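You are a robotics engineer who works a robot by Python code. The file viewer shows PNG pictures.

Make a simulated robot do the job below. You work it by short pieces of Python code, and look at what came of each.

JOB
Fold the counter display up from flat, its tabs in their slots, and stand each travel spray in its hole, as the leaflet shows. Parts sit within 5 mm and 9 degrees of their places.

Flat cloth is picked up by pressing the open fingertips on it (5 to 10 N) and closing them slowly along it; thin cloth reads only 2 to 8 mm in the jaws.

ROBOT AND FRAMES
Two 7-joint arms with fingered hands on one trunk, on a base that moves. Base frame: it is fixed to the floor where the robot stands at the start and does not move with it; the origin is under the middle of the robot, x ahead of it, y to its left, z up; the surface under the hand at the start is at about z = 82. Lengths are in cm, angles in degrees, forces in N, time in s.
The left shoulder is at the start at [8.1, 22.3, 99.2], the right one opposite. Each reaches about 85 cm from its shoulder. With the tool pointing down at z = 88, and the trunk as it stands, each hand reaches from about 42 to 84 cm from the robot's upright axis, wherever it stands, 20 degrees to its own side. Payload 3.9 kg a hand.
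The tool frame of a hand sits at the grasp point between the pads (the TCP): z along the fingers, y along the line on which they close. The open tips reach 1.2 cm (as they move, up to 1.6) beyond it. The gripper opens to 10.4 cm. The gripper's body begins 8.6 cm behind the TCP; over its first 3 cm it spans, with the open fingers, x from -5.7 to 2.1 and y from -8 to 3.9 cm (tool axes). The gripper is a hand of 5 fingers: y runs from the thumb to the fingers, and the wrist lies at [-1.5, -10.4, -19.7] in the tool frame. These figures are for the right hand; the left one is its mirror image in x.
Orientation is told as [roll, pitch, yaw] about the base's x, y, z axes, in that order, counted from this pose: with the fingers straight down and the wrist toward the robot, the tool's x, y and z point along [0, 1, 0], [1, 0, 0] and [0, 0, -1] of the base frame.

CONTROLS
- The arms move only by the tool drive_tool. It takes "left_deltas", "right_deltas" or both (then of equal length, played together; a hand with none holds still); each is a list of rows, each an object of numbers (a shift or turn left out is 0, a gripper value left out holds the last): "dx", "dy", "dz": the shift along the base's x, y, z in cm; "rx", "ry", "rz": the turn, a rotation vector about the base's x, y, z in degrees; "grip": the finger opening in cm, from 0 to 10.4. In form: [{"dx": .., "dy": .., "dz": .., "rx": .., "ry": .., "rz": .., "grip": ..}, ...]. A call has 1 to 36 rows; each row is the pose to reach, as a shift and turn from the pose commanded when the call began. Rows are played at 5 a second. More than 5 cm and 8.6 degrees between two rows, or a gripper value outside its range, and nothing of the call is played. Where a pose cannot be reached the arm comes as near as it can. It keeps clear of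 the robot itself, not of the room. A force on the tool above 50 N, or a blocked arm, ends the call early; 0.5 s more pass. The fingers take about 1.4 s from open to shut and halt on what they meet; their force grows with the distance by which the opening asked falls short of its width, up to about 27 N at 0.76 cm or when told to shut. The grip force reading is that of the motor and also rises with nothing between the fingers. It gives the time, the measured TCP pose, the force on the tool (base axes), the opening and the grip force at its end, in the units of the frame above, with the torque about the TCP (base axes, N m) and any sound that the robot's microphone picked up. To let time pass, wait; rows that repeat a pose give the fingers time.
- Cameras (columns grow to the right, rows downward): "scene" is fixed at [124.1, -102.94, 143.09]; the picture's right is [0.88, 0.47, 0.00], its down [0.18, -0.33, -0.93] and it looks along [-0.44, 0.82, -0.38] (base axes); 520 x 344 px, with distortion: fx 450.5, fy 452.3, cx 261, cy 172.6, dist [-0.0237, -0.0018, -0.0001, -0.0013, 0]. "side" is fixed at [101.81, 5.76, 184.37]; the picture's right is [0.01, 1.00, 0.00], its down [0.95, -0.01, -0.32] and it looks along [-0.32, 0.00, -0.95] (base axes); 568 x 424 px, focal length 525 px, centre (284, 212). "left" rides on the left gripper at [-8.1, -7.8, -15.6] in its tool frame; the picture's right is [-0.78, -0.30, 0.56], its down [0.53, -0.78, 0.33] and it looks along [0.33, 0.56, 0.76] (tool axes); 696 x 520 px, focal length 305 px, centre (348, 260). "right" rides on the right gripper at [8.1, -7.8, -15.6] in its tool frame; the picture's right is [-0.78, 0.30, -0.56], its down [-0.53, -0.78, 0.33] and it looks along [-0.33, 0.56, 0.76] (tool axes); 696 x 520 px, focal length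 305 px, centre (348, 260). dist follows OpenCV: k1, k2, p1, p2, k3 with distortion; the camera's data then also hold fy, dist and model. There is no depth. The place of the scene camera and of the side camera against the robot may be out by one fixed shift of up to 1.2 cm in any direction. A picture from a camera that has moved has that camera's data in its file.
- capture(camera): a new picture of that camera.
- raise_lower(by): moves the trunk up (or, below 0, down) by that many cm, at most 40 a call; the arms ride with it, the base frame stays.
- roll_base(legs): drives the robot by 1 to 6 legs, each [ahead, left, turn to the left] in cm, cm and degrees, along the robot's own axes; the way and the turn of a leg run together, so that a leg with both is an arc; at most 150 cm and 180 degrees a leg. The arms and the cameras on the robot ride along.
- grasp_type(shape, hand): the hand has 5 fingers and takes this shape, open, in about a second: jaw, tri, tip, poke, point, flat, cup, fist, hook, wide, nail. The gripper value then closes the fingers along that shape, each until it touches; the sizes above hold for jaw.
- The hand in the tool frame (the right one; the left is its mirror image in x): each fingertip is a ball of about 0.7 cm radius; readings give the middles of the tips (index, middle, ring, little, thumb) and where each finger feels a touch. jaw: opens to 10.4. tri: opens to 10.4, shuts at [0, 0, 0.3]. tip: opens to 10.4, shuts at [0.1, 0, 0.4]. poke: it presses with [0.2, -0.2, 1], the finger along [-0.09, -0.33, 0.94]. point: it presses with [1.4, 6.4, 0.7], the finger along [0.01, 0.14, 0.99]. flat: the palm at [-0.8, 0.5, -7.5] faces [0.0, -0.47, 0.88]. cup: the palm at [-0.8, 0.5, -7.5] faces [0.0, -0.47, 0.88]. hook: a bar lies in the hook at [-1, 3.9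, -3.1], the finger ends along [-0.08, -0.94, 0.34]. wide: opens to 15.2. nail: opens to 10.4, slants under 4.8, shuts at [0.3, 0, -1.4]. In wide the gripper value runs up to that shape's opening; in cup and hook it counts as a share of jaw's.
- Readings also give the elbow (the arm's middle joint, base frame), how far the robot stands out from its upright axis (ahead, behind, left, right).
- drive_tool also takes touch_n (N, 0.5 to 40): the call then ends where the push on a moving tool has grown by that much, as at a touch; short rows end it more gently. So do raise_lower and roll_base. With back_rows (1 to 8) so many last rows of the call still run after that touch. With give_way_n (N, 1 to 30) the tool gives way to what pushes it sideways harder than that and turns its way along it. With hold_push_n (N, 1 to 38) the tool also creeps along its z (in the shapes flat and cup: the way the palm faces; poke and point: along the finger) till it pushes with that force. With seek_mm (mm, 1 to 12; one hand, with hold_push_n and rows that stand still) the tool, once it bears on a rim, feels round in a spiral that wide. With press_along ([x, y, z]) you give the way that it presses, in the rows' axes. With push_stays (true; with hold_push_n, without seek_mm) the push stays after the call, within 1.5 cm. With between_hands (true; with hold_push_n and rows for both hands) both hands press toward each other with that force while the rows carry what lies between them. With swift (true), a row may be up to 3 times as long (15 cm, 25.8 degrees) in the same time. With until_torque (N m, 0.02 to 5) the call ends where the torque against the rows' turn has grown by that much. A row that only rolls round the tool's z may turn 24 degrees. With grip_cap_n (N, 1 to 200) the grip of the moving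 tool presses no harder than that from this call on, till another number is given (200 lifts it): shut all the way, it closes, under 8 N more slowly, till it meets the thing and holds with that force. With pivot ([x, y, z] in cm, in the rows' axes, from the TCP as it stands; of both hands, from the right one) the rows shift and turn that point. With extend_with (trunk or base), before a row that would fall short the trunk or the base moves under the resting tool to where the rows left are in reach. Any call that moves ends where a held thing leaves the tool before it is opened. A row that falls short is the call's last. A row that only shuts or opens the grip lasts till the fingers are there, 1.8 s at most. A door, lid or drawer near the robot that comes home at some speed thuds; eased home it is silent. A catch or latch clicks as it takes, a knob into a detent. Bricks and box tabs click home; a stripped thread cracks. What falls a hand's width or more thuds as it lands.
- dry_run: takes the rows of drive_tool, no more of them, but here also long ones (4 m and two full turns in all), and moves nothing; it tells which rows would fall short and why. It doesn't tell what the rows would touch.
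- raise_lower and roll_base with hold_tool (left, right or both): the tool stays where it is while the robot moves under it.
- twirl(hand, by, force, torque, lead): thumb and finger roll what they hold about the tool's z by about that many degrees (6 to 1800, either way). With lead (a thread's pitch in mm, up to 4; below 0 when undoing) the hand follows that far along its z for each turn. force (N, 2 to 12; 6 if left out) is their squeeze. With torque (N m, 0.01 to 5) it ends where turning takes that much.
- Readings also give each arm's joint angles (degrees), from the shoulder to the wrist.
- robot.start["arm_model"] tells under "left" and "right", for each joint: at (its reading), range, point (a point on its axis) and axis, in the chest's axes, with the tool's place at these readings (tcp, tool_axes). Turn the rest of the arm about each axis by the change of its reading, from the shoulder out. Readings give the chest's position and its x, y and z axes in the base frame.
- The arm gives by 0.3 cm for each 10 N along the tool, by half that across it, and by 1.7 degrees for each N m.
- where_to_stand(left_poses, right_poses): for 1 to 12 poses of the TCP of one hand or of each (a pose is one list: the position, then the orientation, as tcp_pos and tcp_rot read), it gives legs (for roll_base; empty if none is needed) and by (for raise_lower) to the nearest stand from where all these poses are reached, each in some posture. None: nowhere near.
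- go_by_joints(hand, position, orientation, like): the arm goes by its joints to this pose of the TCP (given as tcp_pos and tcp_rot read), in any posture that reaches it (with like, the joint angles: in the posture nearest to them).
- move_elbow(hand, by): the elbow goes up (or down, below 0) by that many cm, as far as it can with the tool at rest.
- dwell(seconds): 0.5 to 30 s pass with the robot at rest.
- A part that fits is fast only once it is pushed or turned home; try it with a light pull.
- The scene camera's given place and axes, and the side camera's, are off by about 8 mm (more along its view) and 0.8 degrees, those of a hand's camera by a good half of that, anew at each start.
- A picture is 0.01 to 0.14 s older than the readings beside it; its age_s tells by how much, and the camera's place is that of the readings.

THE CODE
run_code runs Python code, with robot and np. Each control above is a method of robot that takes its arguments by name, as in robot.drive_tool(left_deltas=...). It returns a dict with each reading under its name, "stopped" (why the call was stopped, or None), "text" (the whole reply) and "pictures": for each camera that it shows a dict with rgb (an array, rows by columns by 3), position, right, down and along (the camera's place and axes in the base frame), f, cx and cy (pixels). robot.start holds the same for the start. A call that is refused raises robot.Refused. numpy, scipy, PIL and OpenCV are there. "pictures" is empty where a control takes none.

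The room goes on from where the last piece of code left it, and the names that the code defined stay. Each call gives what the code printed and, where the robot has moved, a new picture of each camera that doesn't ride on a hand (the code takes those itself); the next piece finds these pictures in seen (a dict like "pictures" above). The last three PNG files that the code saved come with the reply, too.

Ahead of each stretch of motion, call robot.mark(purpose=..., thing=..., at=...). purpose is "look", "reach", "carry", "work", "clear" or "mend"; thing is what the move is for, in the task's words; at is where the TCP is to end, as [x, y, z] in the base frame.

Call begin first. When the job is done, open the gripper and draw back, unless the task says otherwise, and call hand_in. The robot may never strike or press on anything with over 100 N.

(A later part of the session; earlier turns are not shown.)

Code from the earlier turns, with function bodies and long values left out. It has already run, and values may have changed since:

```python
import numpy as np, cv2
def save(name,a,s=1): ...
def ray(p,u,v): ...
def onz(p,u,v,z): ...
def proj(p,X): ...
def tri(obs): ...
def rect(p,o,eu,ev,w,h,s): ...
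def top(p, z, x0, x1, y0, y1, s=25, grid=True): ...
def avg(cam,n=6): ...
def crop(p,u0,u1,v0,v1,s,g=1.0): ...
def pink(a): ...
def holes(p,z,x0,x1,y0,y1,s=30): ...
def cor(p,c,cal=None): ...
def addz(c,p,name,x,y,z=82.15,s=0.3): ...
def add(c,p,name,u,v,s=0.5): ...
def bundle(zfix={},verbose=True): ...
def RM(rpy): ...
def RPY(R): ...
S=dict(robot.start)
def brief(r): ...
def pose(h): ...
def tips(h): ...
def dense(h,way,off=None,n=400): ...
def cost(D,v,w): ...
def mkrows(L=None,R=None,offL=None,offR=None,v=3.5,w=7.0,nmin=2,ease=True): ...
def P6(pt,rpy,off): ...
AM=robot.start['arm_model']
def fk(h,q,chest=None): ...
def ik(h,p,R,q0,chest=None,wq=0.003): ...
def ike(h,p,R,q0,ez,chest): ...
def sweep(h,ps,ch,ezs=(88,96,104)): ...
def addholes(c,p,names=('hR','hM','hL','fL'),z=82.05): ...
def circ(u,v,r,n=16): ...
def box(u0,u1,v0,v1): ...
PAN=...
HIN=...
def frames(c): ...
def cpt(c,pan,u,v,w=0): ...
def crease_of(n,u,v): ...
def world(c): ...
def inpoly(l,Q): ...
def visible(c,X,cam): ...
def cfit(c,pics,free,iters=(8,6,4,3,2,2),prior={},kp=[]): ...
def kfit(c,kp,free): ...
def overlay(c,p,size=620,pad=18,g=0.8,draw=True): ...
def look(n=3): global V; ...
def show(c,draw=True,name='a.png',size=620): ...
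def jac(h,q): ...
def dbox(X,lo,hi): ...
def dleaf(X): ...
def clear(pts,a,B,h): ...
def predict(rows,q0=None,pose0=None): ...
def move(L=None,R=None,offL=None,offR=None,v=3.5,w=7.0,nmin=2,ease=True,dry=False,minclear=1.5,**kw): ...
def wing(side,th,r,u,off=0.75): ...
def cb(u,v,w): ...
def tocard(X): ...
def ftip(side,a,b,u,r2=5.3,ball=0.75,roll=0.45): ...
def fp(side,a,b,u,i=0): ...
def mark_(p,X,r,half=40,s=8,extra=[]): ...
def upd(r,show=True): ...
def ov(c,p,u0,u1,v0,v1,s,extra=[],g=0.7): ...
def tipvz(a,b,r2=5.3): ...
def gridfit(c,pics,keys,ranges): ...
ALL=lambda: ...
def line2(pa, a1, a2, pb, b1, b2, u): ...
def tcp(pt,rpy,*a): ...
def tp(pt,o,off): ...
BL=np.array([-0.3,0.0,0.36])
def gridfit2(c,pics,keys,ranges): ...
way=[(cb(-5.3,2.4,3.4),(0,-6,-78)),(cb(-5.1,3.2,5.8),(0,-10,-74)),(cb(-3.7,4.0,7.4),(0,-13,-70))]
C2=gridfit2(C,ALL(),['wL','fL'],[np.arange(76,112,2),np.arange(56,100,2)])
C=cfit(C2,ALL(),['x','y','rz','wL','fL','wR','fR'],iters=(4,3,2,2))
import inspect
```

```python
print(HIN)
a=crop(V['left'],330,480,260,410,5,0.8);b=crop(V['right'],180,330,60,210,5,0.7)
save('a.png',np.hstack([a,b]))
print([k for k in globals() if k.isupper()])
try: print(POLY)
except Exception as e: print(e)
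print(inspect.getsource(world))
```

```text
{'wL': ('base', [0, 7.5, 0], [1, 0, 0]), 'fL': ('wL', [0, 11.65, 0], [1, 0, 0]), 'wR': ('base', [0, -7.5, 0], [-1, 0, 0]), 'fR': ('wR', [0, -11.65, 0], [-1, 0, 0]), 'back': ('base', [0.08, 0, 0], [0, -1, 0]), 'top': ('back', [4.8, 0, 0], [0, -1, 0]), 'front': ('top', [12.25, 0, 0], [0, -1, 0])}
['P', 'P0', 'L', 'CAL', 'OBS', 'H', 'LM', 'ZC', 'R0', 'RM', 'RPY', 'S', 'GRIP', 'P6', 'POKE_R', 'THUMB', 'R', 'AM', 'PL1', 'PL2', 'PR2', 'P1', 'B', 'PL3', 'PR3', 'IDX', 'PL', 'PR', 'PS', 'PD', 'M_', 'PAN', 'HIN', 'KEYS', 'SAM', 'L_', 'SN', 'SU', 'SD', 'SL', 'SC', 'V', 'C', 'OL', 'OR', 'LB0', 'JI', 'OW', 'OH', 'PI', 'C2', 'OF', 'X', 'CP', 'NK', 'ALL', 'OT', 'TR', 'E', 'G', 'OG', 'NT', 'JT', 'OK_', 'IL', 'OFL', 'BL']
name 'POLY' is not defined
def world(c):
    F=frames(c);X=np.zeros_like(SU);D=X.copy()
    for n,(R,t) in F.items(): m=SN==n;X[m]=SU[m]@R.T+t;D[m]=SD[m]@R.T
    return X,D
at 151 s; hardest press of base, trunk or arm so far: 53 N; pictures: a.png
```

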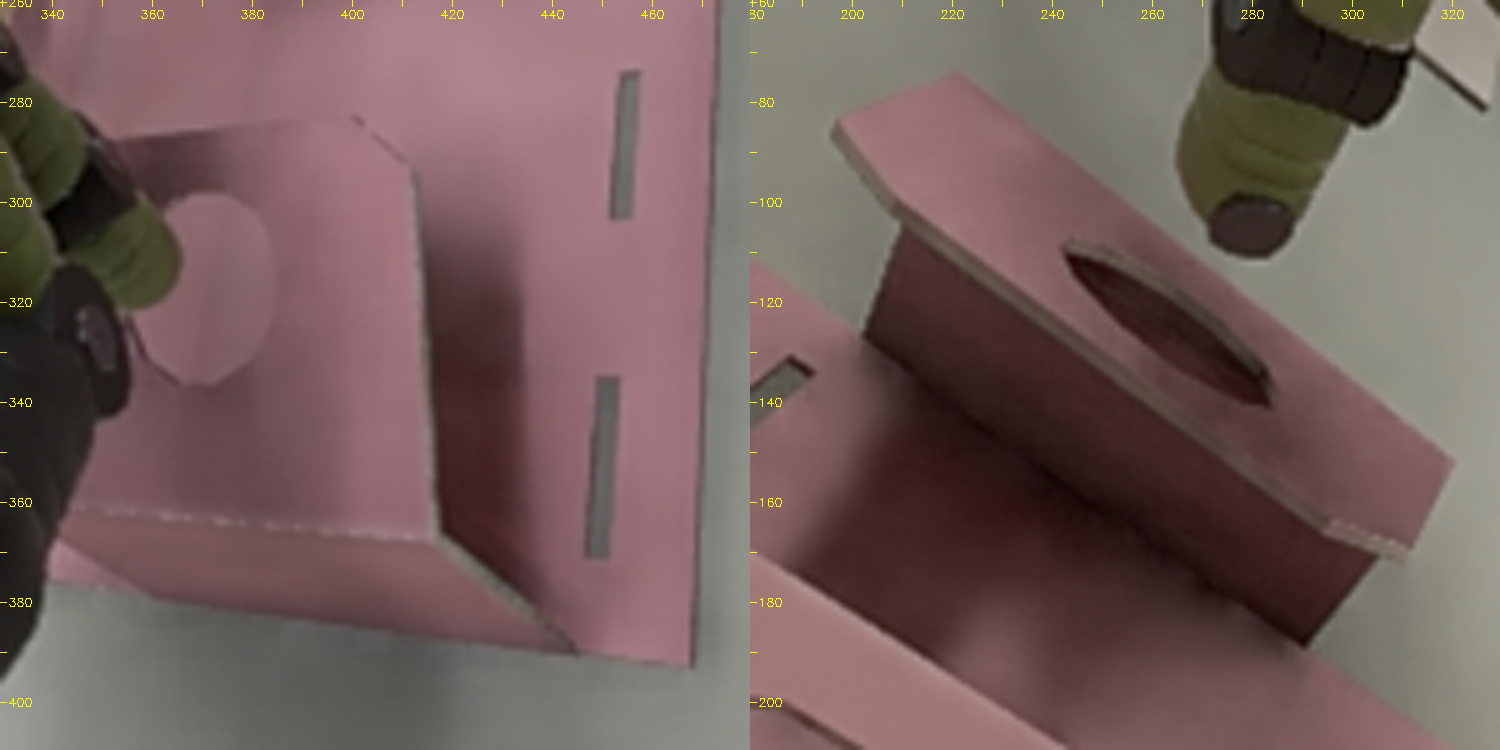

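```python
print(PAN)
l,r=V['left'],V['right']
for nm,a,b in [('crease front',(417,367),(220.5,74)),('chamfer front side',(412,292),(196.5,85)),('tip front',(401,283),(209,100)),('hole',(370,317),(263,124)),('wall foot front',(445,390),(202,127))]:
    X,e=tri([(l,*a),(r,*b)]);print(nm,tocard(X).round(2),e)
kp=[(l,'fL',-7.1,11.65,417,367),(r,'fL',-7.1,11.65,220.5,74),(r,'fL',0,11.65,320,152),(l,'fL',-3.55,14.75,370,317),(r,'fL',-3.55,14.75,263,124),(l,'base',-7.1,7.5,445,390),(r,'base',-7.1,7.5,202,127),(r,'base',0,7.5,291,188.5),(l,'base',-8.58,7.5,468,392.5)]
c=dict(C);c.update(wL=98,fL=70)
c=kfit(c,kp,['wL','fL'])
c2=kfit(c,kp,['x','y','rz','wL','fL'])
c3=cfit(c,list(V.values()),['x','y','rz','wL','fL','wR','fR'],iters=(4,3,2,2))
show(c3)
```

```text
{'base': [array([[-8.58, -7.5 ],
       [ 0.08, -7.5 ],
       [ 0.08,  7.5 ],
       [-8.58,  7.5 ]]), array([[-7.48, -6.33],
       [-7.08, -6.33],
       [-7.08, -3.67],
       [-7.48, -3.67]]), array([[-7.48, -1.33],
       [-7.08, -1.33],
       [-7.08,  1.33],
       [-7.48,  1.33]]), array([[-7.48,  3.67],
       [-7.08,  3.67],
       [-7.08,  6.33],
       [-7.48,  6.33]])], 'wL': [array([[-7.1 ,  7.5 ],
       [-0.02,  7.5 ],
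       [-0.02, 11.65],
       [-7.1 , 11.65]])], 'fL': [array([[-7.1 , 11.65],
       [-6.8 , 16.05],
       [-5.9 , 16.95],
       [-1.2 , 16.95],
       [-0.3 , 16.05],
       [-0.02, 11.65]]), array([[-2.25, 14.75],
       [-2.35, 15.25],
       [-2.63, 15.67],
       [-3.05, 15.95],
       [-3.55, 16.05],
       [-4.05, 15.95],
       [-4.47, 15.67],
       [-4.75, 15.25],
       [-4.85, 14.75],
       [-4.75, 14.25],
       [-4.47, 13.83],
       [-4.05, 13.55],
       [-3.55, 13.45],
       [-3.05, 13.55],
       [-2.63, 13.83],
       [-2.35, 14.25]])], 'wR': [array([[ -7.1 ,  -7.5 ],
       [ -0.02,  -7.5 ],
       [ -0.02, -11.65],
       [ -7.1 , -11.65]])], 'fR': [array([[ -7.1 , -11.65],
       [ -6.8 , -16.05],
       [ -5.9 , -16.95],
       [ -1.2 , -16.95],
       [ -0.3 , -16.05],
       [ -0.02, -11.65]]), array([[ -2.25, -14.75],
       [ -2.35, -14.25],
       [ -2.63, -13.83],
       [ -3.05, -13.55],
       [ -3.55, -13.45],
       [ -4.05, -13.55],
       [ -4.47, -13.83],
       [ -4.75, -14.25],
       [ -4.85, -14.75],
       [ -4.75, -15.25],
       [ -4.47, -15.67],
       [ -4.05, -15.95],
       [ -3.55, -16.05],
       [ -3.05, -15.95],
       [ -2.63, -15.67],
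       [ -2.35, -15.25]])], 'back': [array([[ 0.08, -7.5 ],
       [ 4.8 , -7.5 ],
       [ 4.8 ,  7.5 ],
       [ 0.08,  7.5 ]])], 'top': [array([[ 4.8 , -7.5 ],
       [12.25, -7.5 ],
       [12.25,  7.5 ],
       [ 4.8 ,  7.5 ]]), array([[ 9.6 , -4.5 ],
       [ 9.52, -4.08],
       [ 9.28, -3.72],
       [ 8.92, -3.48],
       [ 8.5 , -3.4 ],
       [ 8.08, -3.48],
       [ 7.72, -3.72],
       [ 7.48, -4.08],
       [ 7.4 , -4.5 ],
       [ 7.48, -4.92],
       [ 7.72, -5.28],
       [ 8.08, -5.52],
       [ 8.5 , -5.6 ],
       [ 8.92, -5.52],
       [ 9.28, -5.28],
       [ 9.52, -4.92]]), array([[ 9.6 ,  0.  ],
       [ 9.52,  0.42],
       [ 9.28,  0.78],
       [ 8.92,  1.02],
       [ 8.5 ,  1.1 ],
       [ 8.08,  1.02],
       [ 7.72,  0.78],
       [ 7.48,  0.42],
       [ 7.4 ,  0.  ],
       [ 7.48, -0.42],
       [ 7.72, -0.78],
       [ 8.08, -1.02],
       [ 8.5 , -1.1 ],
       [ 8.92, -1.02],
       [ 9.28, -0.78],
       [ 9.52, -0.42]]), array([[9.6 , 4.5 ],
       [9.52, 4.92],
       [9.28, 5.28],
       [8.92, 5.52],
       [8.5 , 5.6 ],
       [8.08, 5.52],
       [7.72, 5.28],
       [7.48, 4.92],
       [7.4 , 4.5 ],
       [7.48, 4.08],
       [7.72, 3.72],
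       [8.08, 3.48],
       [8.5 , 3.4 ],
       [8.92, 3.48],
       [9.28, 3.72],
       [9.52, 4.08]])], 'front': [array([[12.25, -7.5 ],
       [16.5 , -7.5 ],
       [16.5 , -6.2 ],
       [16.75, -6.  ],
       [16.75, -4.  ],
       [16.5 , -3.8 ],
       [16.5 , -1.2 ],
       [16.75, -1.  ],
       [16.75,  1.  ],
       [16.5 ,  1.2 ],
       [16.5 ,  3.8 ],
       [16.75,  4.  ],
       [16.75,  6.  ],
       [16.5 ,  6.2 ],
       [16.5 ,  7.5 ],
       [12.25,  7.5 ]])]}
crease front [-7.4   7.14  4.51] [array([ 3.2, -0.8]), array([3.5, 0.6])]
chamfer front side [-7.04  2.85  5.63] [array([ 2.6, -0.9]), array([4.1, 0.9])]
tip front [-6.19  2.22  5.79] [array([ 2.1, -0.7]), array([3.3, 0.6])]
hole [-3.9   4.33  5.29] [array([ 2.5, -0.4]), array([3.2, 0.1])]
wall foot front [-7.32  7.49  0.28] [array([ 2.8, -0.8]), array([3.1, 0.5])]
{'x': 55.14, 'y': -27.31, 'z': 82.1, 'rx': 0.0, 'ry': 0.0, 'rz': -8.35, 'wL': 94.42, 'fL': 65.34, 'wR': 86.53, 'fR': 75.53, 'back': 0.0, 'top': 0.0, 'front': 0.0} [ 1.4  1.2  6.3  9.5  2.5  7.1 -0.7 -0.7  7.7  6.   1.3 -0.1  4.9  5.7  2.4  5.4  0.6  0.4]
{'x': 55.16, 'y': -26.99, 'z': 82.1, 'rx': 0.0, 'ry': 0.0, 'rz': -5.81, 'wL': 95.27, 'fL': 61.83, 'wR': 86.53, 'fR': 75.53, 'back': 0.0, 'top': 0.0, 'front': 0.0} [ 6.7  0.5  0.6  5.8 -0.8  2.2  0.3  0.5  6.3  0.5  6.4  0.5  0.   2.3 -0.4  0.5  6.3 -0. ]
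{'x': 55.13, 'y': -27.26, 'z': 82.1, 'rx': 0.0, 'ry': 0.0, 'rz': -8.45, 'wL': 94.66, 'fL': 66.56, 'wR': 85.79, 'fR': 76.25, 'back': 0.0, 'top': 0.0, 'front': 0.0} n [261, 256, 276, 181] med 0.4
at 151 s; hardest press of base, trunk or arm so far: 53 N; pictures: a.png
```

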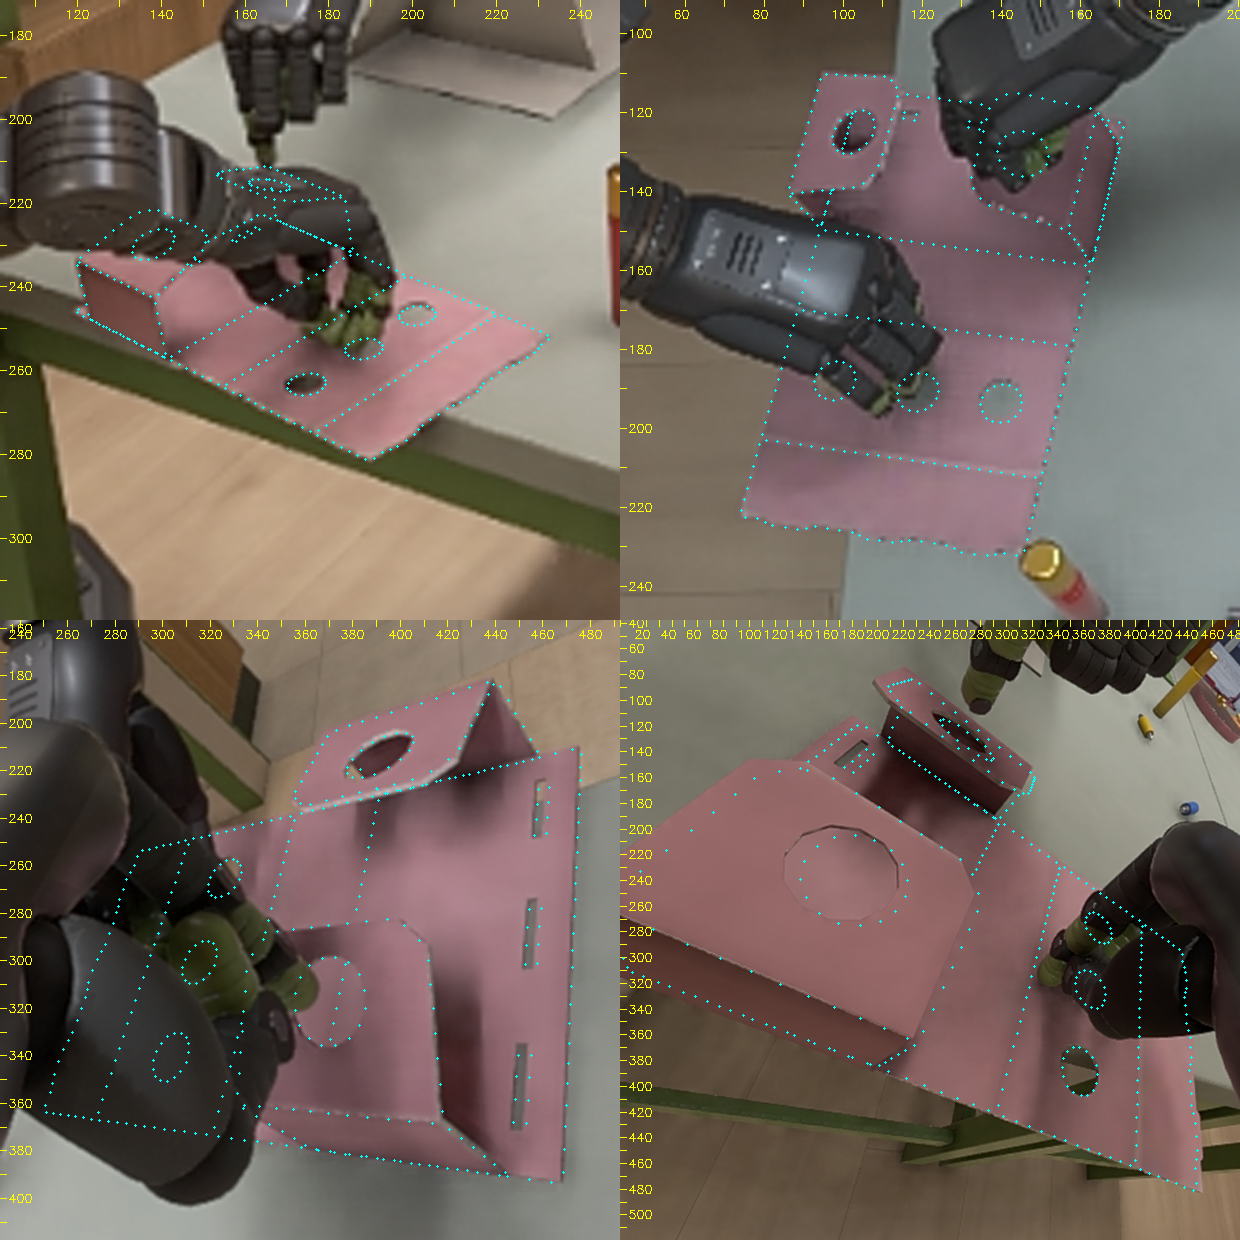

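```python
C.update(c3)
print(S['left_fingertips'])
p,Rr=pose('left')
T=np.array(tips('left'));print(((T-p)@Rr).round(2))
print(S['left_joint angles'],AM['left']['range'])
for pit in(-10,-19,-25,-30):
    print(pit,(RM([0,pit,0])@((T-T[0])@Rr).T).T.round(2).tolist())
a=crop(V['left'],220,400,220,400,5,0.55);b=crop(V['right'],250,490,0,140,5,0.5)
save('a.png',a);save('b.png',b)
```

```text
[[-0.25, -0.17, 0.25], [0.94, -0.44, -4.59], [2.58, -0.65, -5.48], [3.72, -0.81, -6.06], [-0.59, -0.34, -4.09]]
[[-0.25 -0.17  0.25]
 [ 0.94 -0.44 -4.59]
 [ 2.58 -0.65 -5.48]
 [ 3.72 -0.81 -6.06]
 [-0.59 -0.34 -4.09]]
[116.6, 33.1, -96.6, 91.3, 114.7, -42.1, -18.5] [[-66.0, 170.0], [-23.0, 147.0], [-147.0, 147.0], [2.0, 144.0], [-164.0, 164.0], [-115.0, 115.0], [-172.0, 172.0]]
-10 [[0.0, 0.0, 0.0], [-1.11, 1.19, 4.72], [-1.47, 2.83, 5.56], [-1.73, 3.97, 6.1], [-0.92, -0.34, 4.24]]
-19 [[0.0, 0.0, 0.0], [-1.83, 1.19, 4.49], [-2.32, 2.83, 5.26], [-2.66, 3.97, 5.76], [-1.57, -0.34, 4.05]]
-25 [[0.0, 0.0, 0.0], [-2.29, 1.19, 4.27], [-2.86, 2.83, 4.99], [-3.25, 3.97, 5.45], [-1.99, -0.34, 3.86]]
-30 [[0.0, 0.0, 0.0], [-2.65, 1.19, 4.06], [-3.28, 2.83, 4.72], [-3.71, 3.97, 5.14], [-2.32, -0.34, 3.67]]
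at 151 s; hardest press of base, trunk or arm so far: 53 N; pictures: a.png, b.png
```

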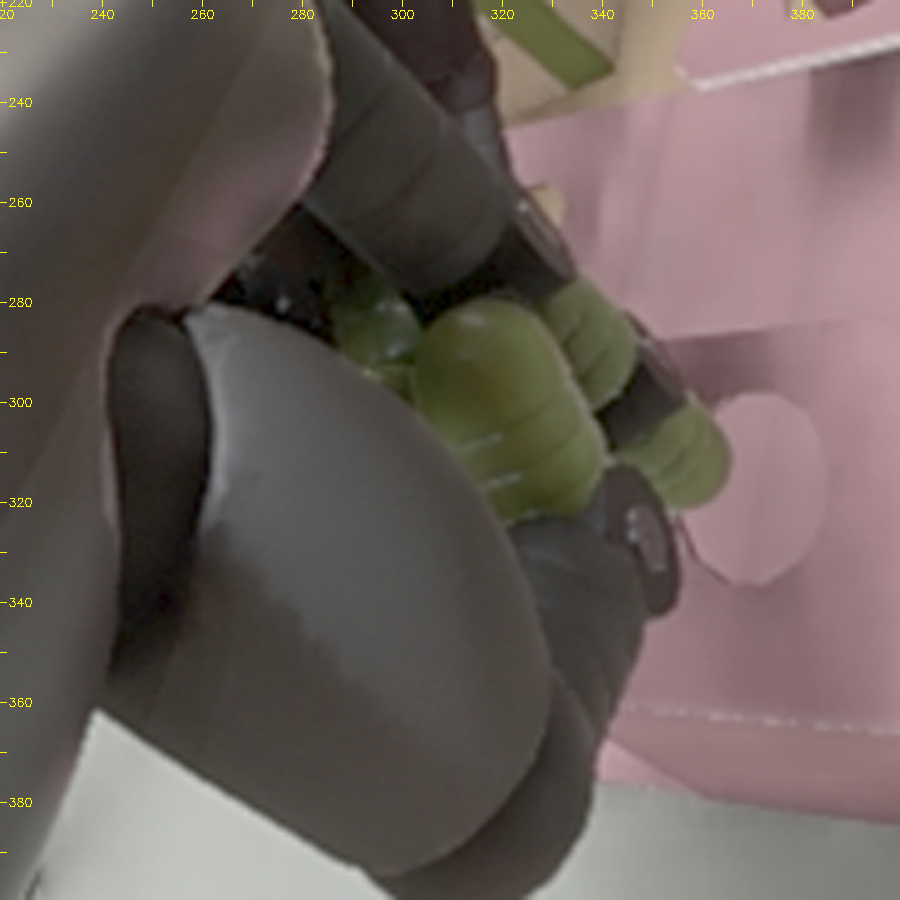

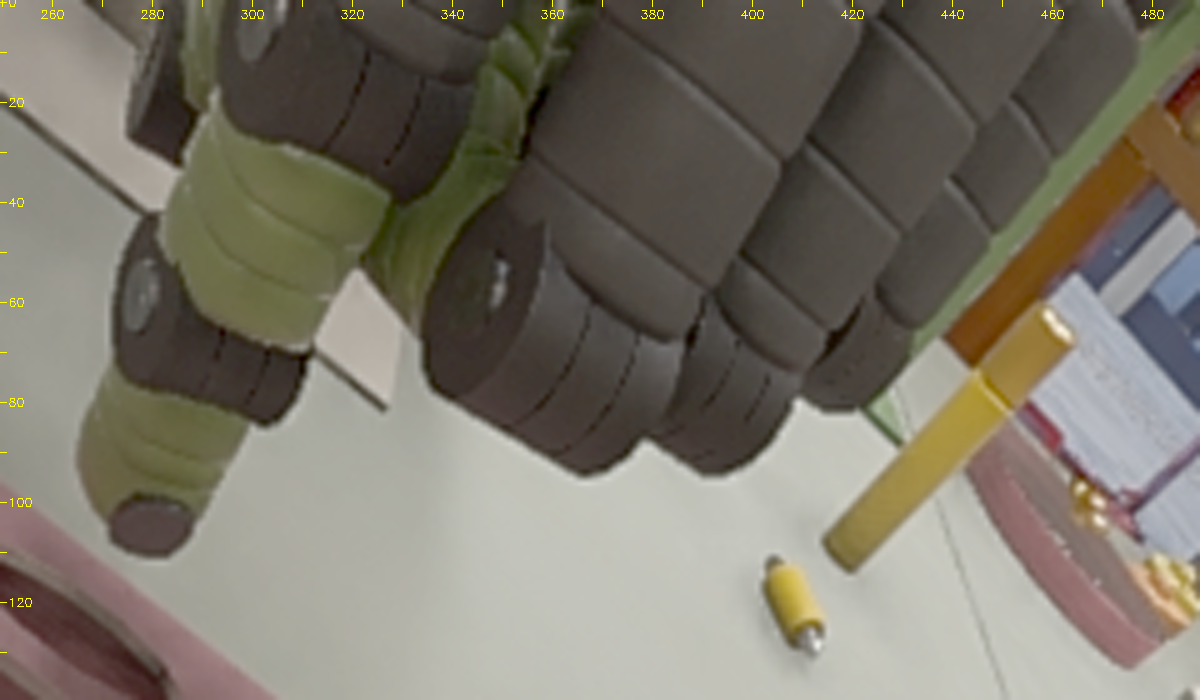

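```python
p,Rr=pose('left')
tt=lambda X:((X-p)@Rr).round(2)
for i in range(5):
    X=p+Rr@np.array(S['left_fingertips'][i]);print(i,{k:proj(V[k],X).round(1).tolist() for k in V})
X,e=tri([(V['left'],349,327),(V['right'],283,18)]);print('thumb disc',tt(X),e)
X,e=tri([(V['left'],351,291),(V['right'],278,57)]);print('index DIP disc',tt(X),e)
X,e=tri([(V['left'],327,262),(V['right'],301,5)]);print('index PIP disc',tt(X),e)
a=crop(V['scene'],145,205,160,220,12,0.6);b=crop(V['side'],115,175,95,155,12,0.6)
for im,k,u0,v0 in((a,'scene',145,160),(b,'side',115,95)):
    for d in np.arange(12,19,0.5):
        X=V['right']['position']+d*ray(V['right'],365,76);q=proj(V[k],X);cv2.circle(im,(int((q[0]-u0+.5)*12),int((q[1]-v0+.5)*12)),2,(255,0,0) if d%1 else (0,255,255),-1)
        if d%1==0: cv2.putText(im,str(int(d)),(int((q[0]-u0+.5)*12)+4,int((q[1]-v0+.5)*12)),0,0.4,(0,255,255))
for d in np.arange(12,19,0.5): print(d,tt(V['right']['position']+d*ray(V['right'],365,76)))
save('a.png',np.hstack([a,b]))
```

```text
0 {'scene': [165.1, 208.9], 'side': [144.9, 125.2], 'left': [357.6, 309.8], 'right': [281.8, 99.3]}
1 {'scene': [169.7, 190.8], 'side': [147.1, 117.1], 'left': [292.6, 305.9], 'right': [348.4, 12.3]}
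2 {'scene': [176.1, 187.6], 'side': [150.3, 121.6], 'left': [259.1, 320.8], 'right': [381.8, 13.1]}
3 {'scene': [180.5, 185.6], 'side': [152.7, 124.8], 'left': [235.8, 331.8], 'right': [402.6, 14.4]}
4 {'scene': [163.9, 192.4], 'side': [144.5, 112.0], 'left': [319.6, 292.4], 'right': [317.0, 2.7]}
thumb disc [-0.95 -2.29 -2.7 ] [array([ 1.6, -0.1]), array([1.7, 0. ])]
index DIP disc [-1.25  0.16 -1.51] [array([ 2.2, -0.3]), array([2.9, 0. ])]
index PIP disc [-1.57  1.17 -3.79] [array([ 2.7, -0.1]), array([ 3.8, -0.3])]
12.0 [-0.6   6.02 -3.4 ]
12.5 [-0.33  5.59 -3.37]
13.0 [-0.07  5.17 -3.33]
13.5 [ 0.2   4.75 -3.29]
14.0 [ 0.46  4.33 -3.25]
14.5 [ 0.73  3.9  -3.22]
15.0 [ 0.99  3.48 -3.18]
15.5 [ 1.26  3.06 -3.14]
16.0 [ 1.52  2.63 -3.11]
16.5 [ 1.79  2.21 -3.07]
17.0 [ 2.05  1.79 -3.03]
17.5 [ 2.31  1.37 -2.99]
18.0 [ 2.58  0.94 -2.96]
18.5 [ 2.84  0.52 -2.92]
at 151 s; hardest press of base, trunk or arm so far: 53 N; pictures: a.png
```

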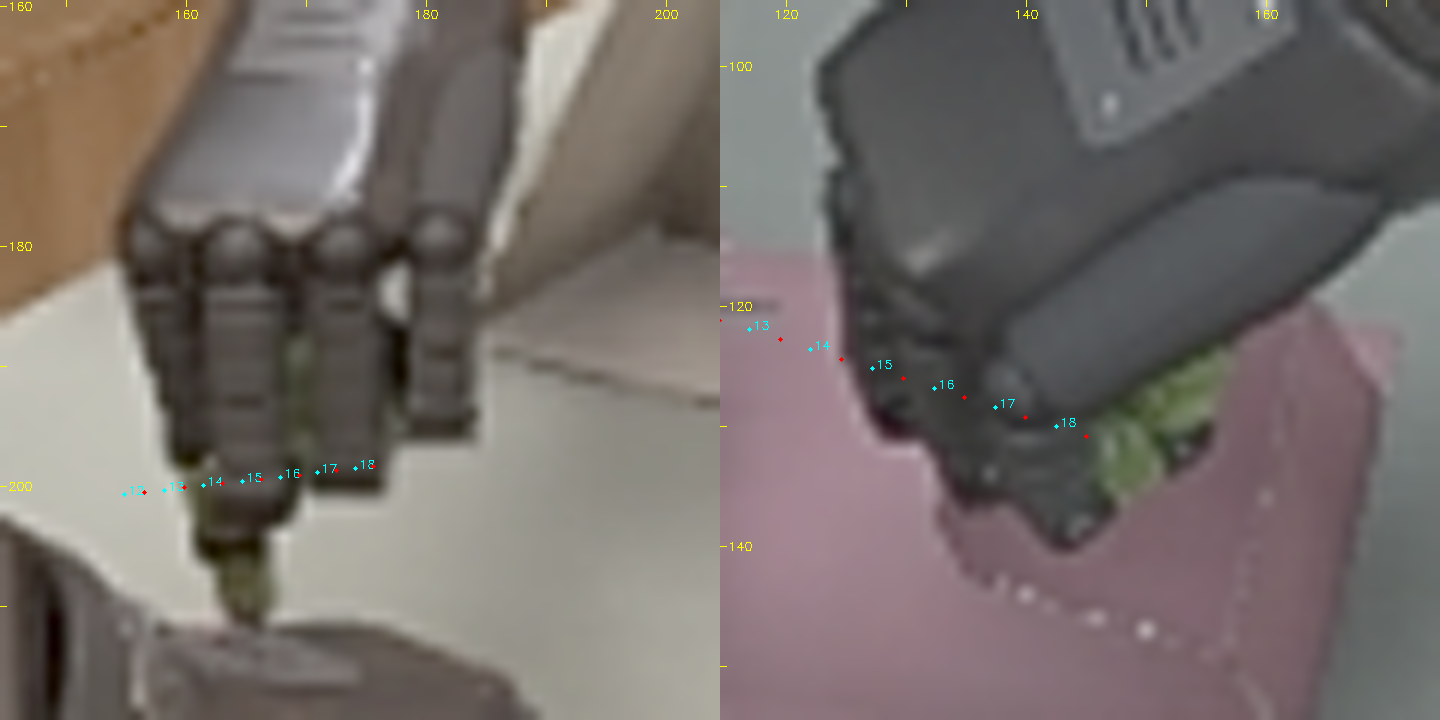

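```python
TIPL=np.array([-0.25,-0.17,0.25]);DIPL=np.array([-0.45,0.16,-1.5]);KNL=np.array([0.7,3.2,-3.15]);THL=np.array([-0.1,-2.3,-2.8])
def holepose(a,b,pit,yaw,rf=2.75,lift=0):
    c=dict(C);c.update(wL=a,fL=b);Rf,tf=frames(c)['fL'];n=-Rf[:,2]
    X=cpt(c,'fL',-3.55,11.65+rf);R=RM([0,pit,yaw]);d=(DIPL-TIPL)/np.linalg.norm(DIPL-TIPL)
    s=(n@R@(KNL-TIPL)-0.95)/(n@R@d)-lift
    p=X-R@(TIPL+s*d)
    loc=lambda q:(Rf.T@(p+R@q-tf)-[0,11.65,0]).round(2)
    print((a,b),'depth %.2f'%s,'ball',tocard(p+R@TIPL).round(2),'knuckle',loc(KNL),'thumb',loc(THL),'tilt',round(np.degrees(np.arccos(n@R@d))))
    return p
p,Rr=pose('left');print(tocard(p+Rr@TIPL))
Y=-70
way=[(holepose(94.6,66.5,-12,Y,3.1,2.6),[0,-12,Y]),(holepose(94.6,66.5,-11,Y,2.95,0.4),[0,-11,Y]),(holepose(88,78,-4,Y),[0,-4,Y]),(holepose(72,99,2,Y),[0,2,Y]),(holepose(57,116,4,Y),[0,4,Y])]
move(L=way,v=0.6,w=3,dry=True)
```

```text
[-3.87  4.47  6.91]
(94.6, 66.5) depth -0.16 ball [-3.57  4.23  5.3 ] knuckle [-1.5   6.19 -3.37] thumb [-4.73  1.65 -3.35] tilt 22
(94.6, 66.5) depth 1.99 ball [-3.35  4.47  3.12] knuckle [-1.25  5.29 -1.32] thumb [-4.49  0.77 -1.4 ] tilt 22
(88, 78) depth 2.19 ball [-3.46  5.32  2.65] knuckle [-1.13  5.   -0.95] thumb [-4.44  0.54 -1.31] tilt 23
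(72, 99) depth 2.05 ball [-3.56  6.57  2.39] knuckle [-1.07  5.04 -0.95] thumb [-4.39  0.61 -1.49] tilt 23
(57, 116) depth 2.01 ball [-3.59  7.58  1.88] knuckle [-1.04  5.04 -0.95] thumb [-4.37  0.62 -1.53] tilt 23
  pred left q [ 118.   27. -103.   84.  113.  -53.  -19.] elb [ 32.  13. 107.] wr [ 51. -10. 105.] clear table 7.9 leaflet 2.1 margin 44.0
{'left_deltas': 15} every row is in reach
left fingertips at the last pose, as now bent (base frame): [[52.9, -19.2, 83.9], [53.9, -18.8, 88.9], [55.3, -18.1, 89.7], [56.5, -17.6, 90.3], [52.5, -19.4, 88.3]]
at 151 s; hardest press of base, trunk or arm so far: 53 N; pictures: scene, side
```

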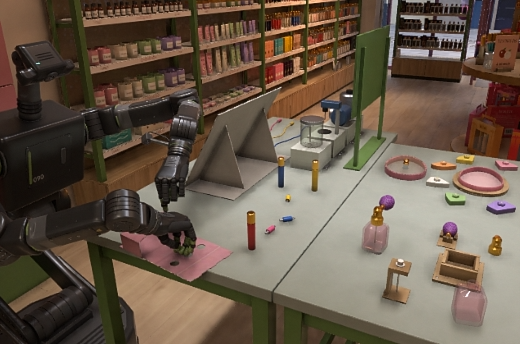

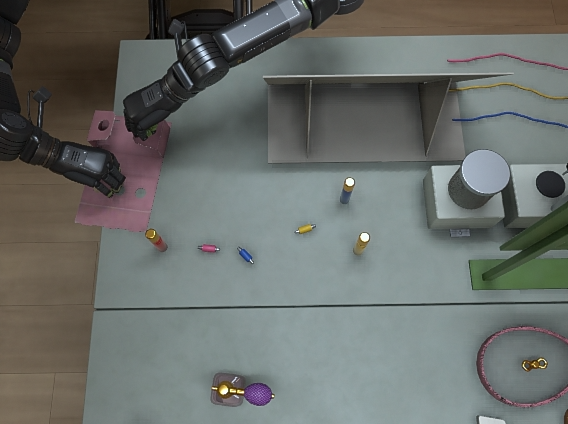

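```python
Y=-65
pe=holepose(57,116,4,Y)
robot.mark(purpose='work',thing='left side flap and wall of the display',at=[round(float(x),1) for x in pe])
upd(robot.drive_tool(right_deltas=[{'dz':0}]*2,hold_push_n=14,push_stays=True,press_along=[0,0,-1]))
way=[(holepose(94.6,66.5,-12,Y-3,3.1,2.6),[0,-12,Y-3]),(holepose(94.6,66.5,-11,Y,2.95,0.4),[0,-11,Y]),(holepose(88,78,-4,Y),[0,-4,Y]),(holepose(76,94,1,Y),[0,1,Y])]
move(L=way,v=0.7,w=3)
look(2);c=dict(C);c.update(wL=76,fL=94)
c=cfit(c,list(V.values()),['x','y','rz','wL','fL'],iters=(8,6,4,3,2,2));show(c);print(S['left_touch'],S['left_fingertips'])
```

```text
(57, 116) depth 2.04 ball [-3.64  7.59  1.85] knuckle [-0.87  4.81 -0.95] thumb [-4.57  0.68 -1.49] tilt 23
t 151.3 stopped: None
  left [52.21, -22.25, 89.34] [-0.2, -12.5, -69.9] F [-0.1, -1.0, 0.3] w 0.04 gf 0.1 elb [30.53, 16.24, 106.14]
  right [60.94, -29.33, 83.25] [-0.6, -12.2, 80.2] F [-0.8, -0.6, 12.2] w 0.02 gf 27.0 elb [32.81, -55.52, 92.52]
  > left_mean force: [0.16, 0.09, -0.33]
  > right_mean force: [-0.87, -0.22, 9.38]
  > right_still pressing with: 14
  > right_touch: [-, [-0.9, 0.15, 0.45], -, -, -]
  > right joints allow a turn about the tool's z of: [120.0, -30.0]
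  > hardest press of base, trunk or arm so far: 53 N
  > stops so far: 1
(94.6, 66.5) depth -0.13 ball [-3.56  4.23  5.27] knuckle [-1.43  6.11 -3.36] thumb [-4.81  1.68 -3.31] tilt 22
(94.6, 66.5) depth 2.06 ball [-3.35  4.49  3.05] knuckle [-1.09  5.07 -1.32] thumb [-4.7   0.83 -1.3 ] tilt 23
(88, 78) depth 2.25 ball [-3.48  5.33  2.6 ] knuckle [-0.97  4.77 -0.95] thumb [-4.65  0.6  -1.23] tilt 23
(76, 94) depth 2.11 ball [-3.59  6.28  2.46] knuckle [-0.9   4.8  -0.95] thumb [-4.61  0.67 -1.42] tilt 23
  pred left q [ 120.   27. -105.   87.  110.  -48.  -10.] elb [ 32.  14. 108.] wr [ 50. -11. 105.] clear table 8.5 leaflet 3.1 margin 42.0
t 154.9 stopped: None
  left [52.99, -20.58, 84.93] [0.1, 0.9, -65.3] F [-0.3, -1.8, 1.1] w 0.04 gf 0.1 elb [31.44, 13.73, 107.55]
  right [60.95, -29.31, 83.24] [-0.5, -12.3, 80.3] F [-0.3, -0.6, 13.5] w 0.02 gf 26.9 elb [33.06, -55.5, 92.49]
  > left_touch: [[0.29, 0.85, -1.94], -, -, -, -]
  > right_still pressing with: 14
  > right_touch: [-, [-0.87, 0.25, 0.53], -, -, -]
  > left joints allow a turn about the tool's z of: [80.0, -170.0]
  > hardest press of base, trunk or arm so far: 53 N
  > stops so far: 1
  q left [119.7, 27.4, -104.2, 86.8, 110.9, -48.4, -11.1]
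{'x': 55.2, 'y': -27.28, 'z': 82.1, 'rx': 0.0, 'ry': 0.0, 'rz': -8.69, 'wL': 79.98, 'fL': 88.81, 'wR': 85.79, 'fR': 76.25, 'back': 0.0, 'top': 0.0, 'front': 0.0} n [278, 232, 247, 227] med 0.49
[[0.29, 0.85, -1.94], None, None, None, None] [[-0.12, 0.12, 0.27], [0.94, -0.44, -4.59], [2.58, -0.65, -5.48], [3.72, -0.81, -6.06], [-0.59, -0.34, -4.09]]
at 155 s; hardest press of base, trunk or arm so far: 53 N; pictures: scene, side, a.png
```

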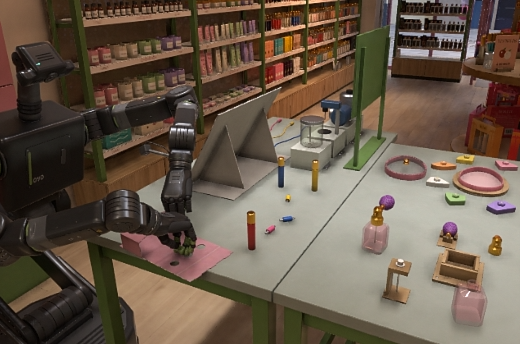

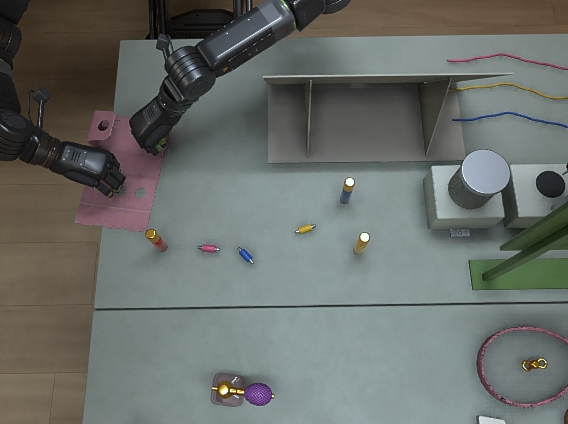

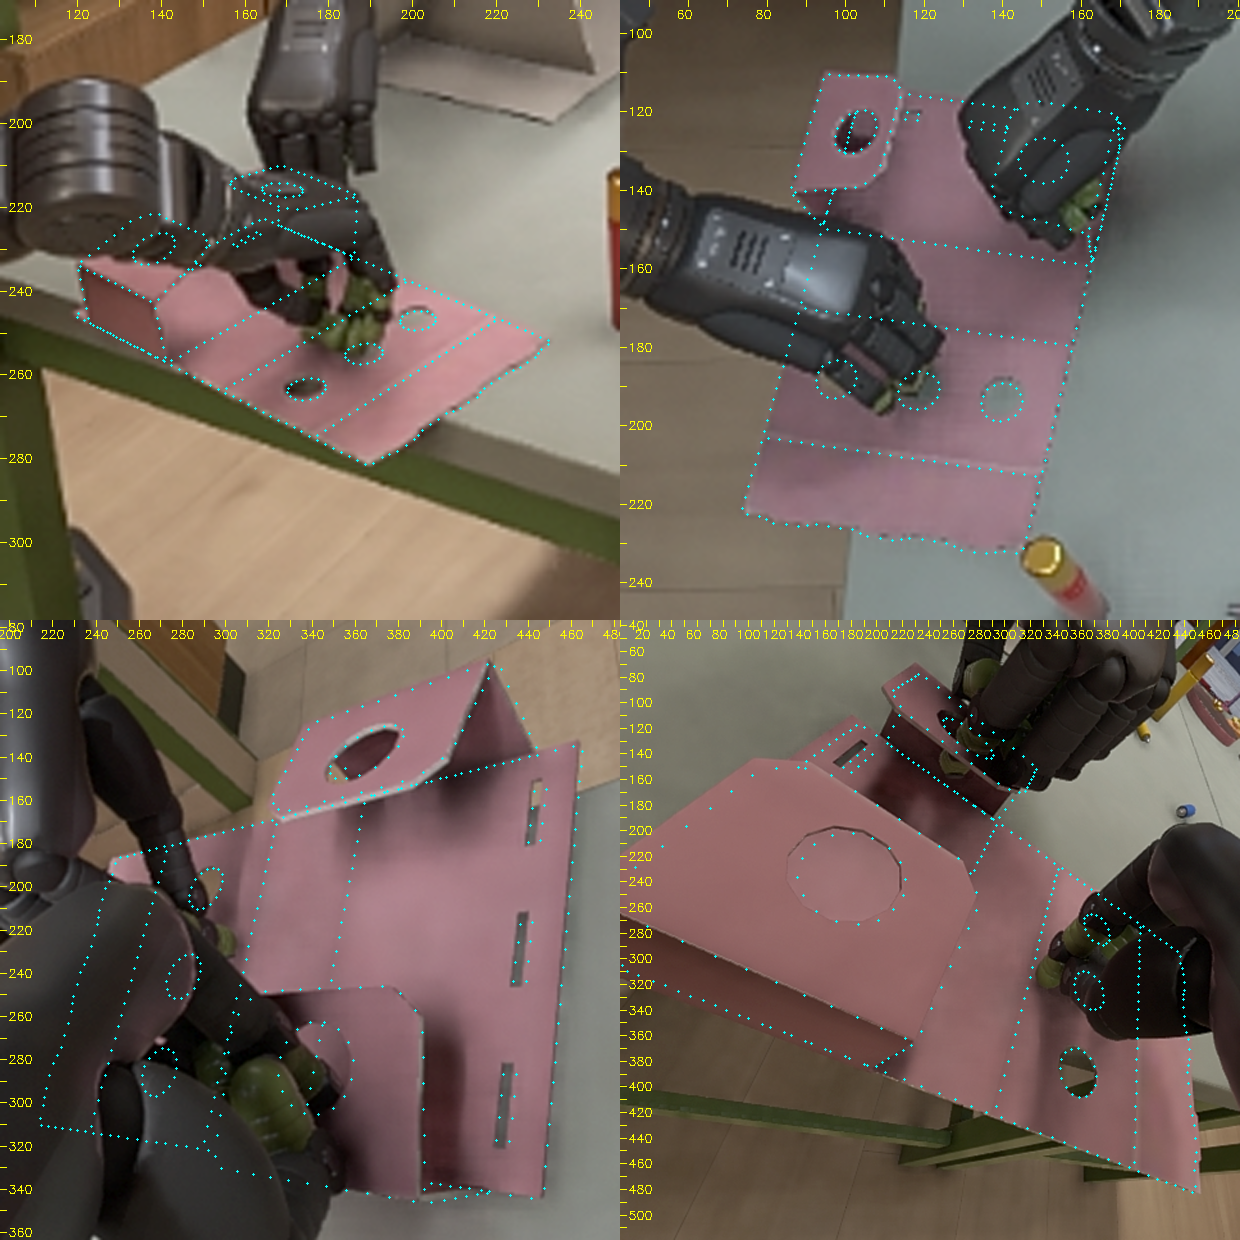

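```python
way=[(holepose(63,110,3,Y),[0,3,Y]),(holepose(51,123,4,Y),[0,4,Y])]
move(L=way,v=0.7,w=3)
look(2);c.update(wL=57,fL=115)
c=cfit(c,list(V.values()),['x','y','rz','wL','fL'],iters=(8,6,4,3,2,2));show(c);print(S['left_touch'],S['left_fingertips'])
```

```text
(63, 110) depth 2.10 ball [-3.63  7.2   2.  ] knuckle [-0.88  4.77 -0.95] thumb [-4.59  0.64 -1.4 ] tilt 22
(51, 123) depth 2.08 ball [-3.65  7.94  1.51] knuckle [-0.87  4.77 -0.95] thumb [-4.57  0.64 -1.42] tilt 22
  pred left q [ 120.   28. -105.   86.  111.  -51.  -12.] elb [ 32.  14. 107.] wr [ 50. -10. 104.] clear table 7.4 leaflet 2.8 margin 42.0
t 156.4 stopped: None
  left [52.78, -18.93, 83.95] [-0.1, 3.9, -64.8] F [-1.3, -1.4, 4.4] w 0.04 gf 0.0 elb [31.61, 13.51, 108.0]
  right [60.95, -29.31, 83.24] [-0.6, -12.3, 80.3] F [0.4, -1.0, 14.5] w 0.02 gf 26.8 elb [32.92, -55.56, 92.22]
  > left_touch: [[0.0, 0.02, 0.81], [1.03, 3.31, -2.18], -, -, -]
  > right_still pressing with: 14
  > right_touch: [-, [-0.86, 0.19, 0.47], -, -, -]
  > left joints allow a turn about the tool's z of: [80.0, -170.0]
  > hardest press of base, trunk or arm so far: 53 N
  > stops so far: 1
  q left [120.7, 27.6, -106.4, 86.2, 112.0, -50.2, -12.0]
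{'x': 54.99, 'y': -27.26, 'z': 82.1, 'rx': 0.0, 'ry': 0.0, 'rz': -8.51, 'wL': 51.26, 'fL': 120.94, 'wR': 85.79, 'fR': 76.25, 'back': 0.0, 'top': 0.0, 'front': 0.0} n [285, 215, 257, 226] med 0.26
[[0.0, 0.02, 0.81], [1.03, 3.31, -2.18], None, None, None] [[-0.12, 0.12, 0.27], [0.9, -0.35, -4.88], [2.58, -0.65, -5.48], [3.72, -0.81, -6.06], [-0.59, -0.34, -4.09]]
at 156 s; hardest press of base, trunk or arm so far: 53 N; pictures: scene, side, a.png
```

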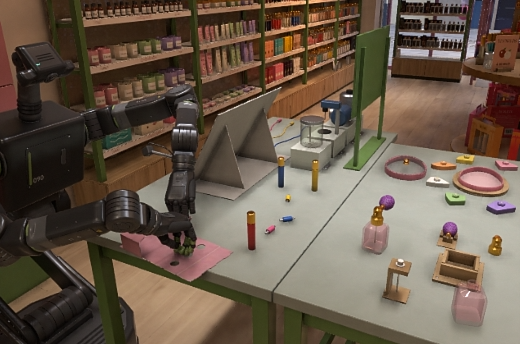

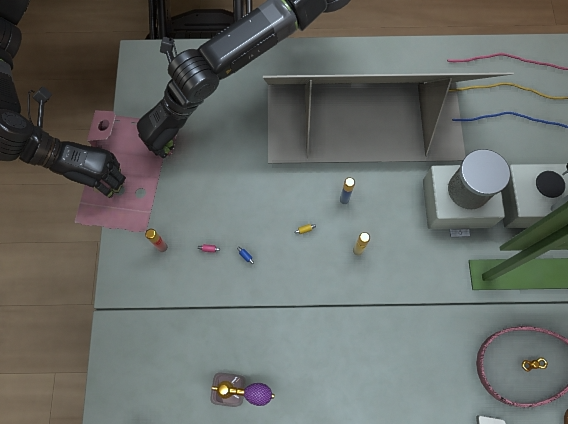

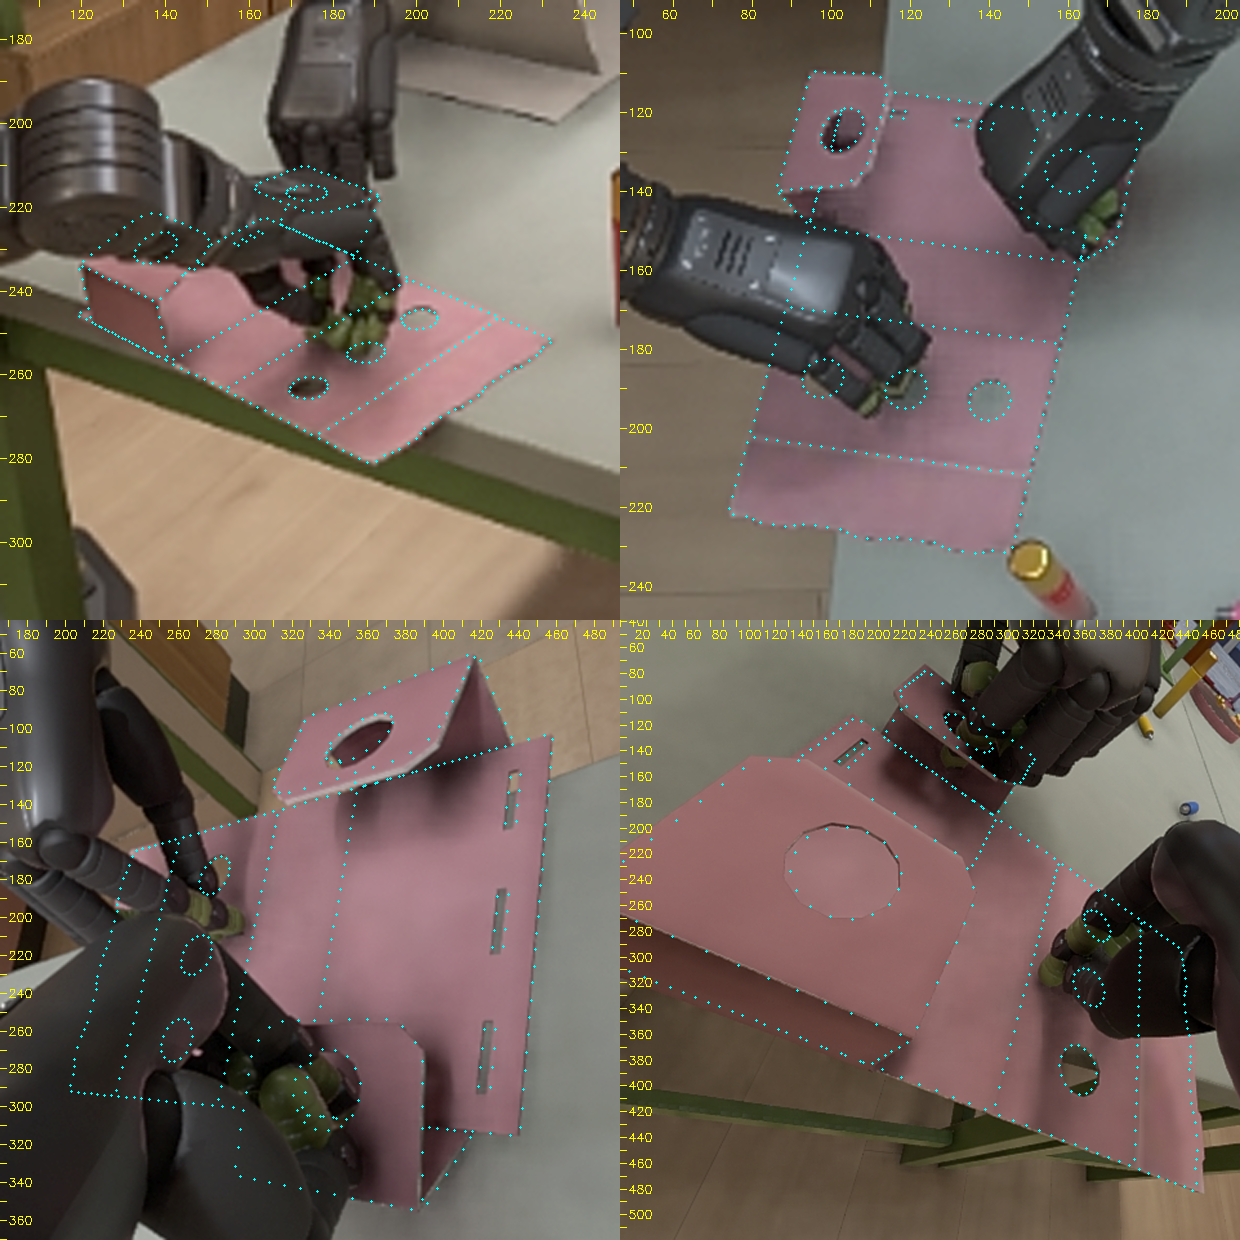

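```python
C.update(x=55.08,y=-27.26,rz=-8.5)
pe=holepose(85,82,-12,Y,3.1,4.6)
robot.mark(purpose='clear',thing='left side flap of the display',at=[round(float(x),1) for x in pe])
way=[(holepose(68,102,0,Y,2.9,0.15),[0,0,Y]),(holepose(84,83,-7,Y,3.1,0.5),[0,-7,Y]),(holepose(85,82,-11,Y,3.1,2.4),[0,-11,Y]),(pe,[0,-12,Y])]
move(L=way,v=1.0,w=3)
look(2);c=dict(C);c.update(wL=85,fL=82)
c=cfit(c,list(V.values()),['x','y','rz','wL','fL'],iters=(8,6,4,3,2,2));show(c)
```

```text
(85, 82) depth -1.88 ball [-3.75  4.76  6.7 ] knuckle [-1.53  6.1  -5.36] thumb [-5.12  1.88 -4.81] tilt 17
(68, 102) depth 2.02 ball [-3.57  6.63  2.38] knuckle [-0.92  4.97 -1.09] thumb [-4.62  0.83 -1.46] tilt 22
(84, 83) depth 1.95 ball [-3.44  5.14  2.89] knuckle [-1.03  5.17 -1.42] thumb [-4.68  0.97 -1.35] tilt 20
(85, 82) depth 0.27 ball [-3.52  4.86  4.57] knuckle [-1.26  5.57 -3.24] thumb [-4.87  1.36 -2.79] tilt 17
  pred left q [ 121.   33. -101.   94.  111.  -38.  -10.] elb [ 30.  16. 107.] wr [ 48.  -8. 106.] clear table 7.8 leaflet 3.0 margin 46.0
t 158.7 stopped: None
  left [52.58, -21.96, 88.84] [0.2, -11.6, -64.9] F [-0.3, -0.2, 0.1] w 0.04 gf 0.0 elb [30.34, 16.18, 107.2]
  right [60.96, -29.31, 83.24] [-0.5, -12.3, 80.3] F [-1.3, -0.8, 14.5] w 0.02 gf 26.8 elb [33.04, -55.79, 92.54]
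  > right_still pressing with: 14
  > right_touch: [-, [-0.97, 0.18, 0.49], -, -, -]
  > left joints allow a turn about the tool's z of: [110.0, -200.0]
  > hardest press of base, trunk or arm so far: 53 N
  > stops so far: 1
  q left [120.6, 33.0, -101.3, 93.6, 110.3, -38.7, -9.4]
{'x': 55.12, 'y': -27.27, 'z': 82.1, 'rx': 0.0, 'ry': 0.0, 'rz': -8.58, 'wL': 82.99, 'fL': 83.91, 'wR': 85.79, 'fR': 76.25, 'back': 0.0, 'top': 0.0, 'front': 0.0} n [281, 262, 245, 217] med 0.3
at 159 s; hardest press of base, trunk or arm so far: 53 N; pictures: scene, side, a.png
```

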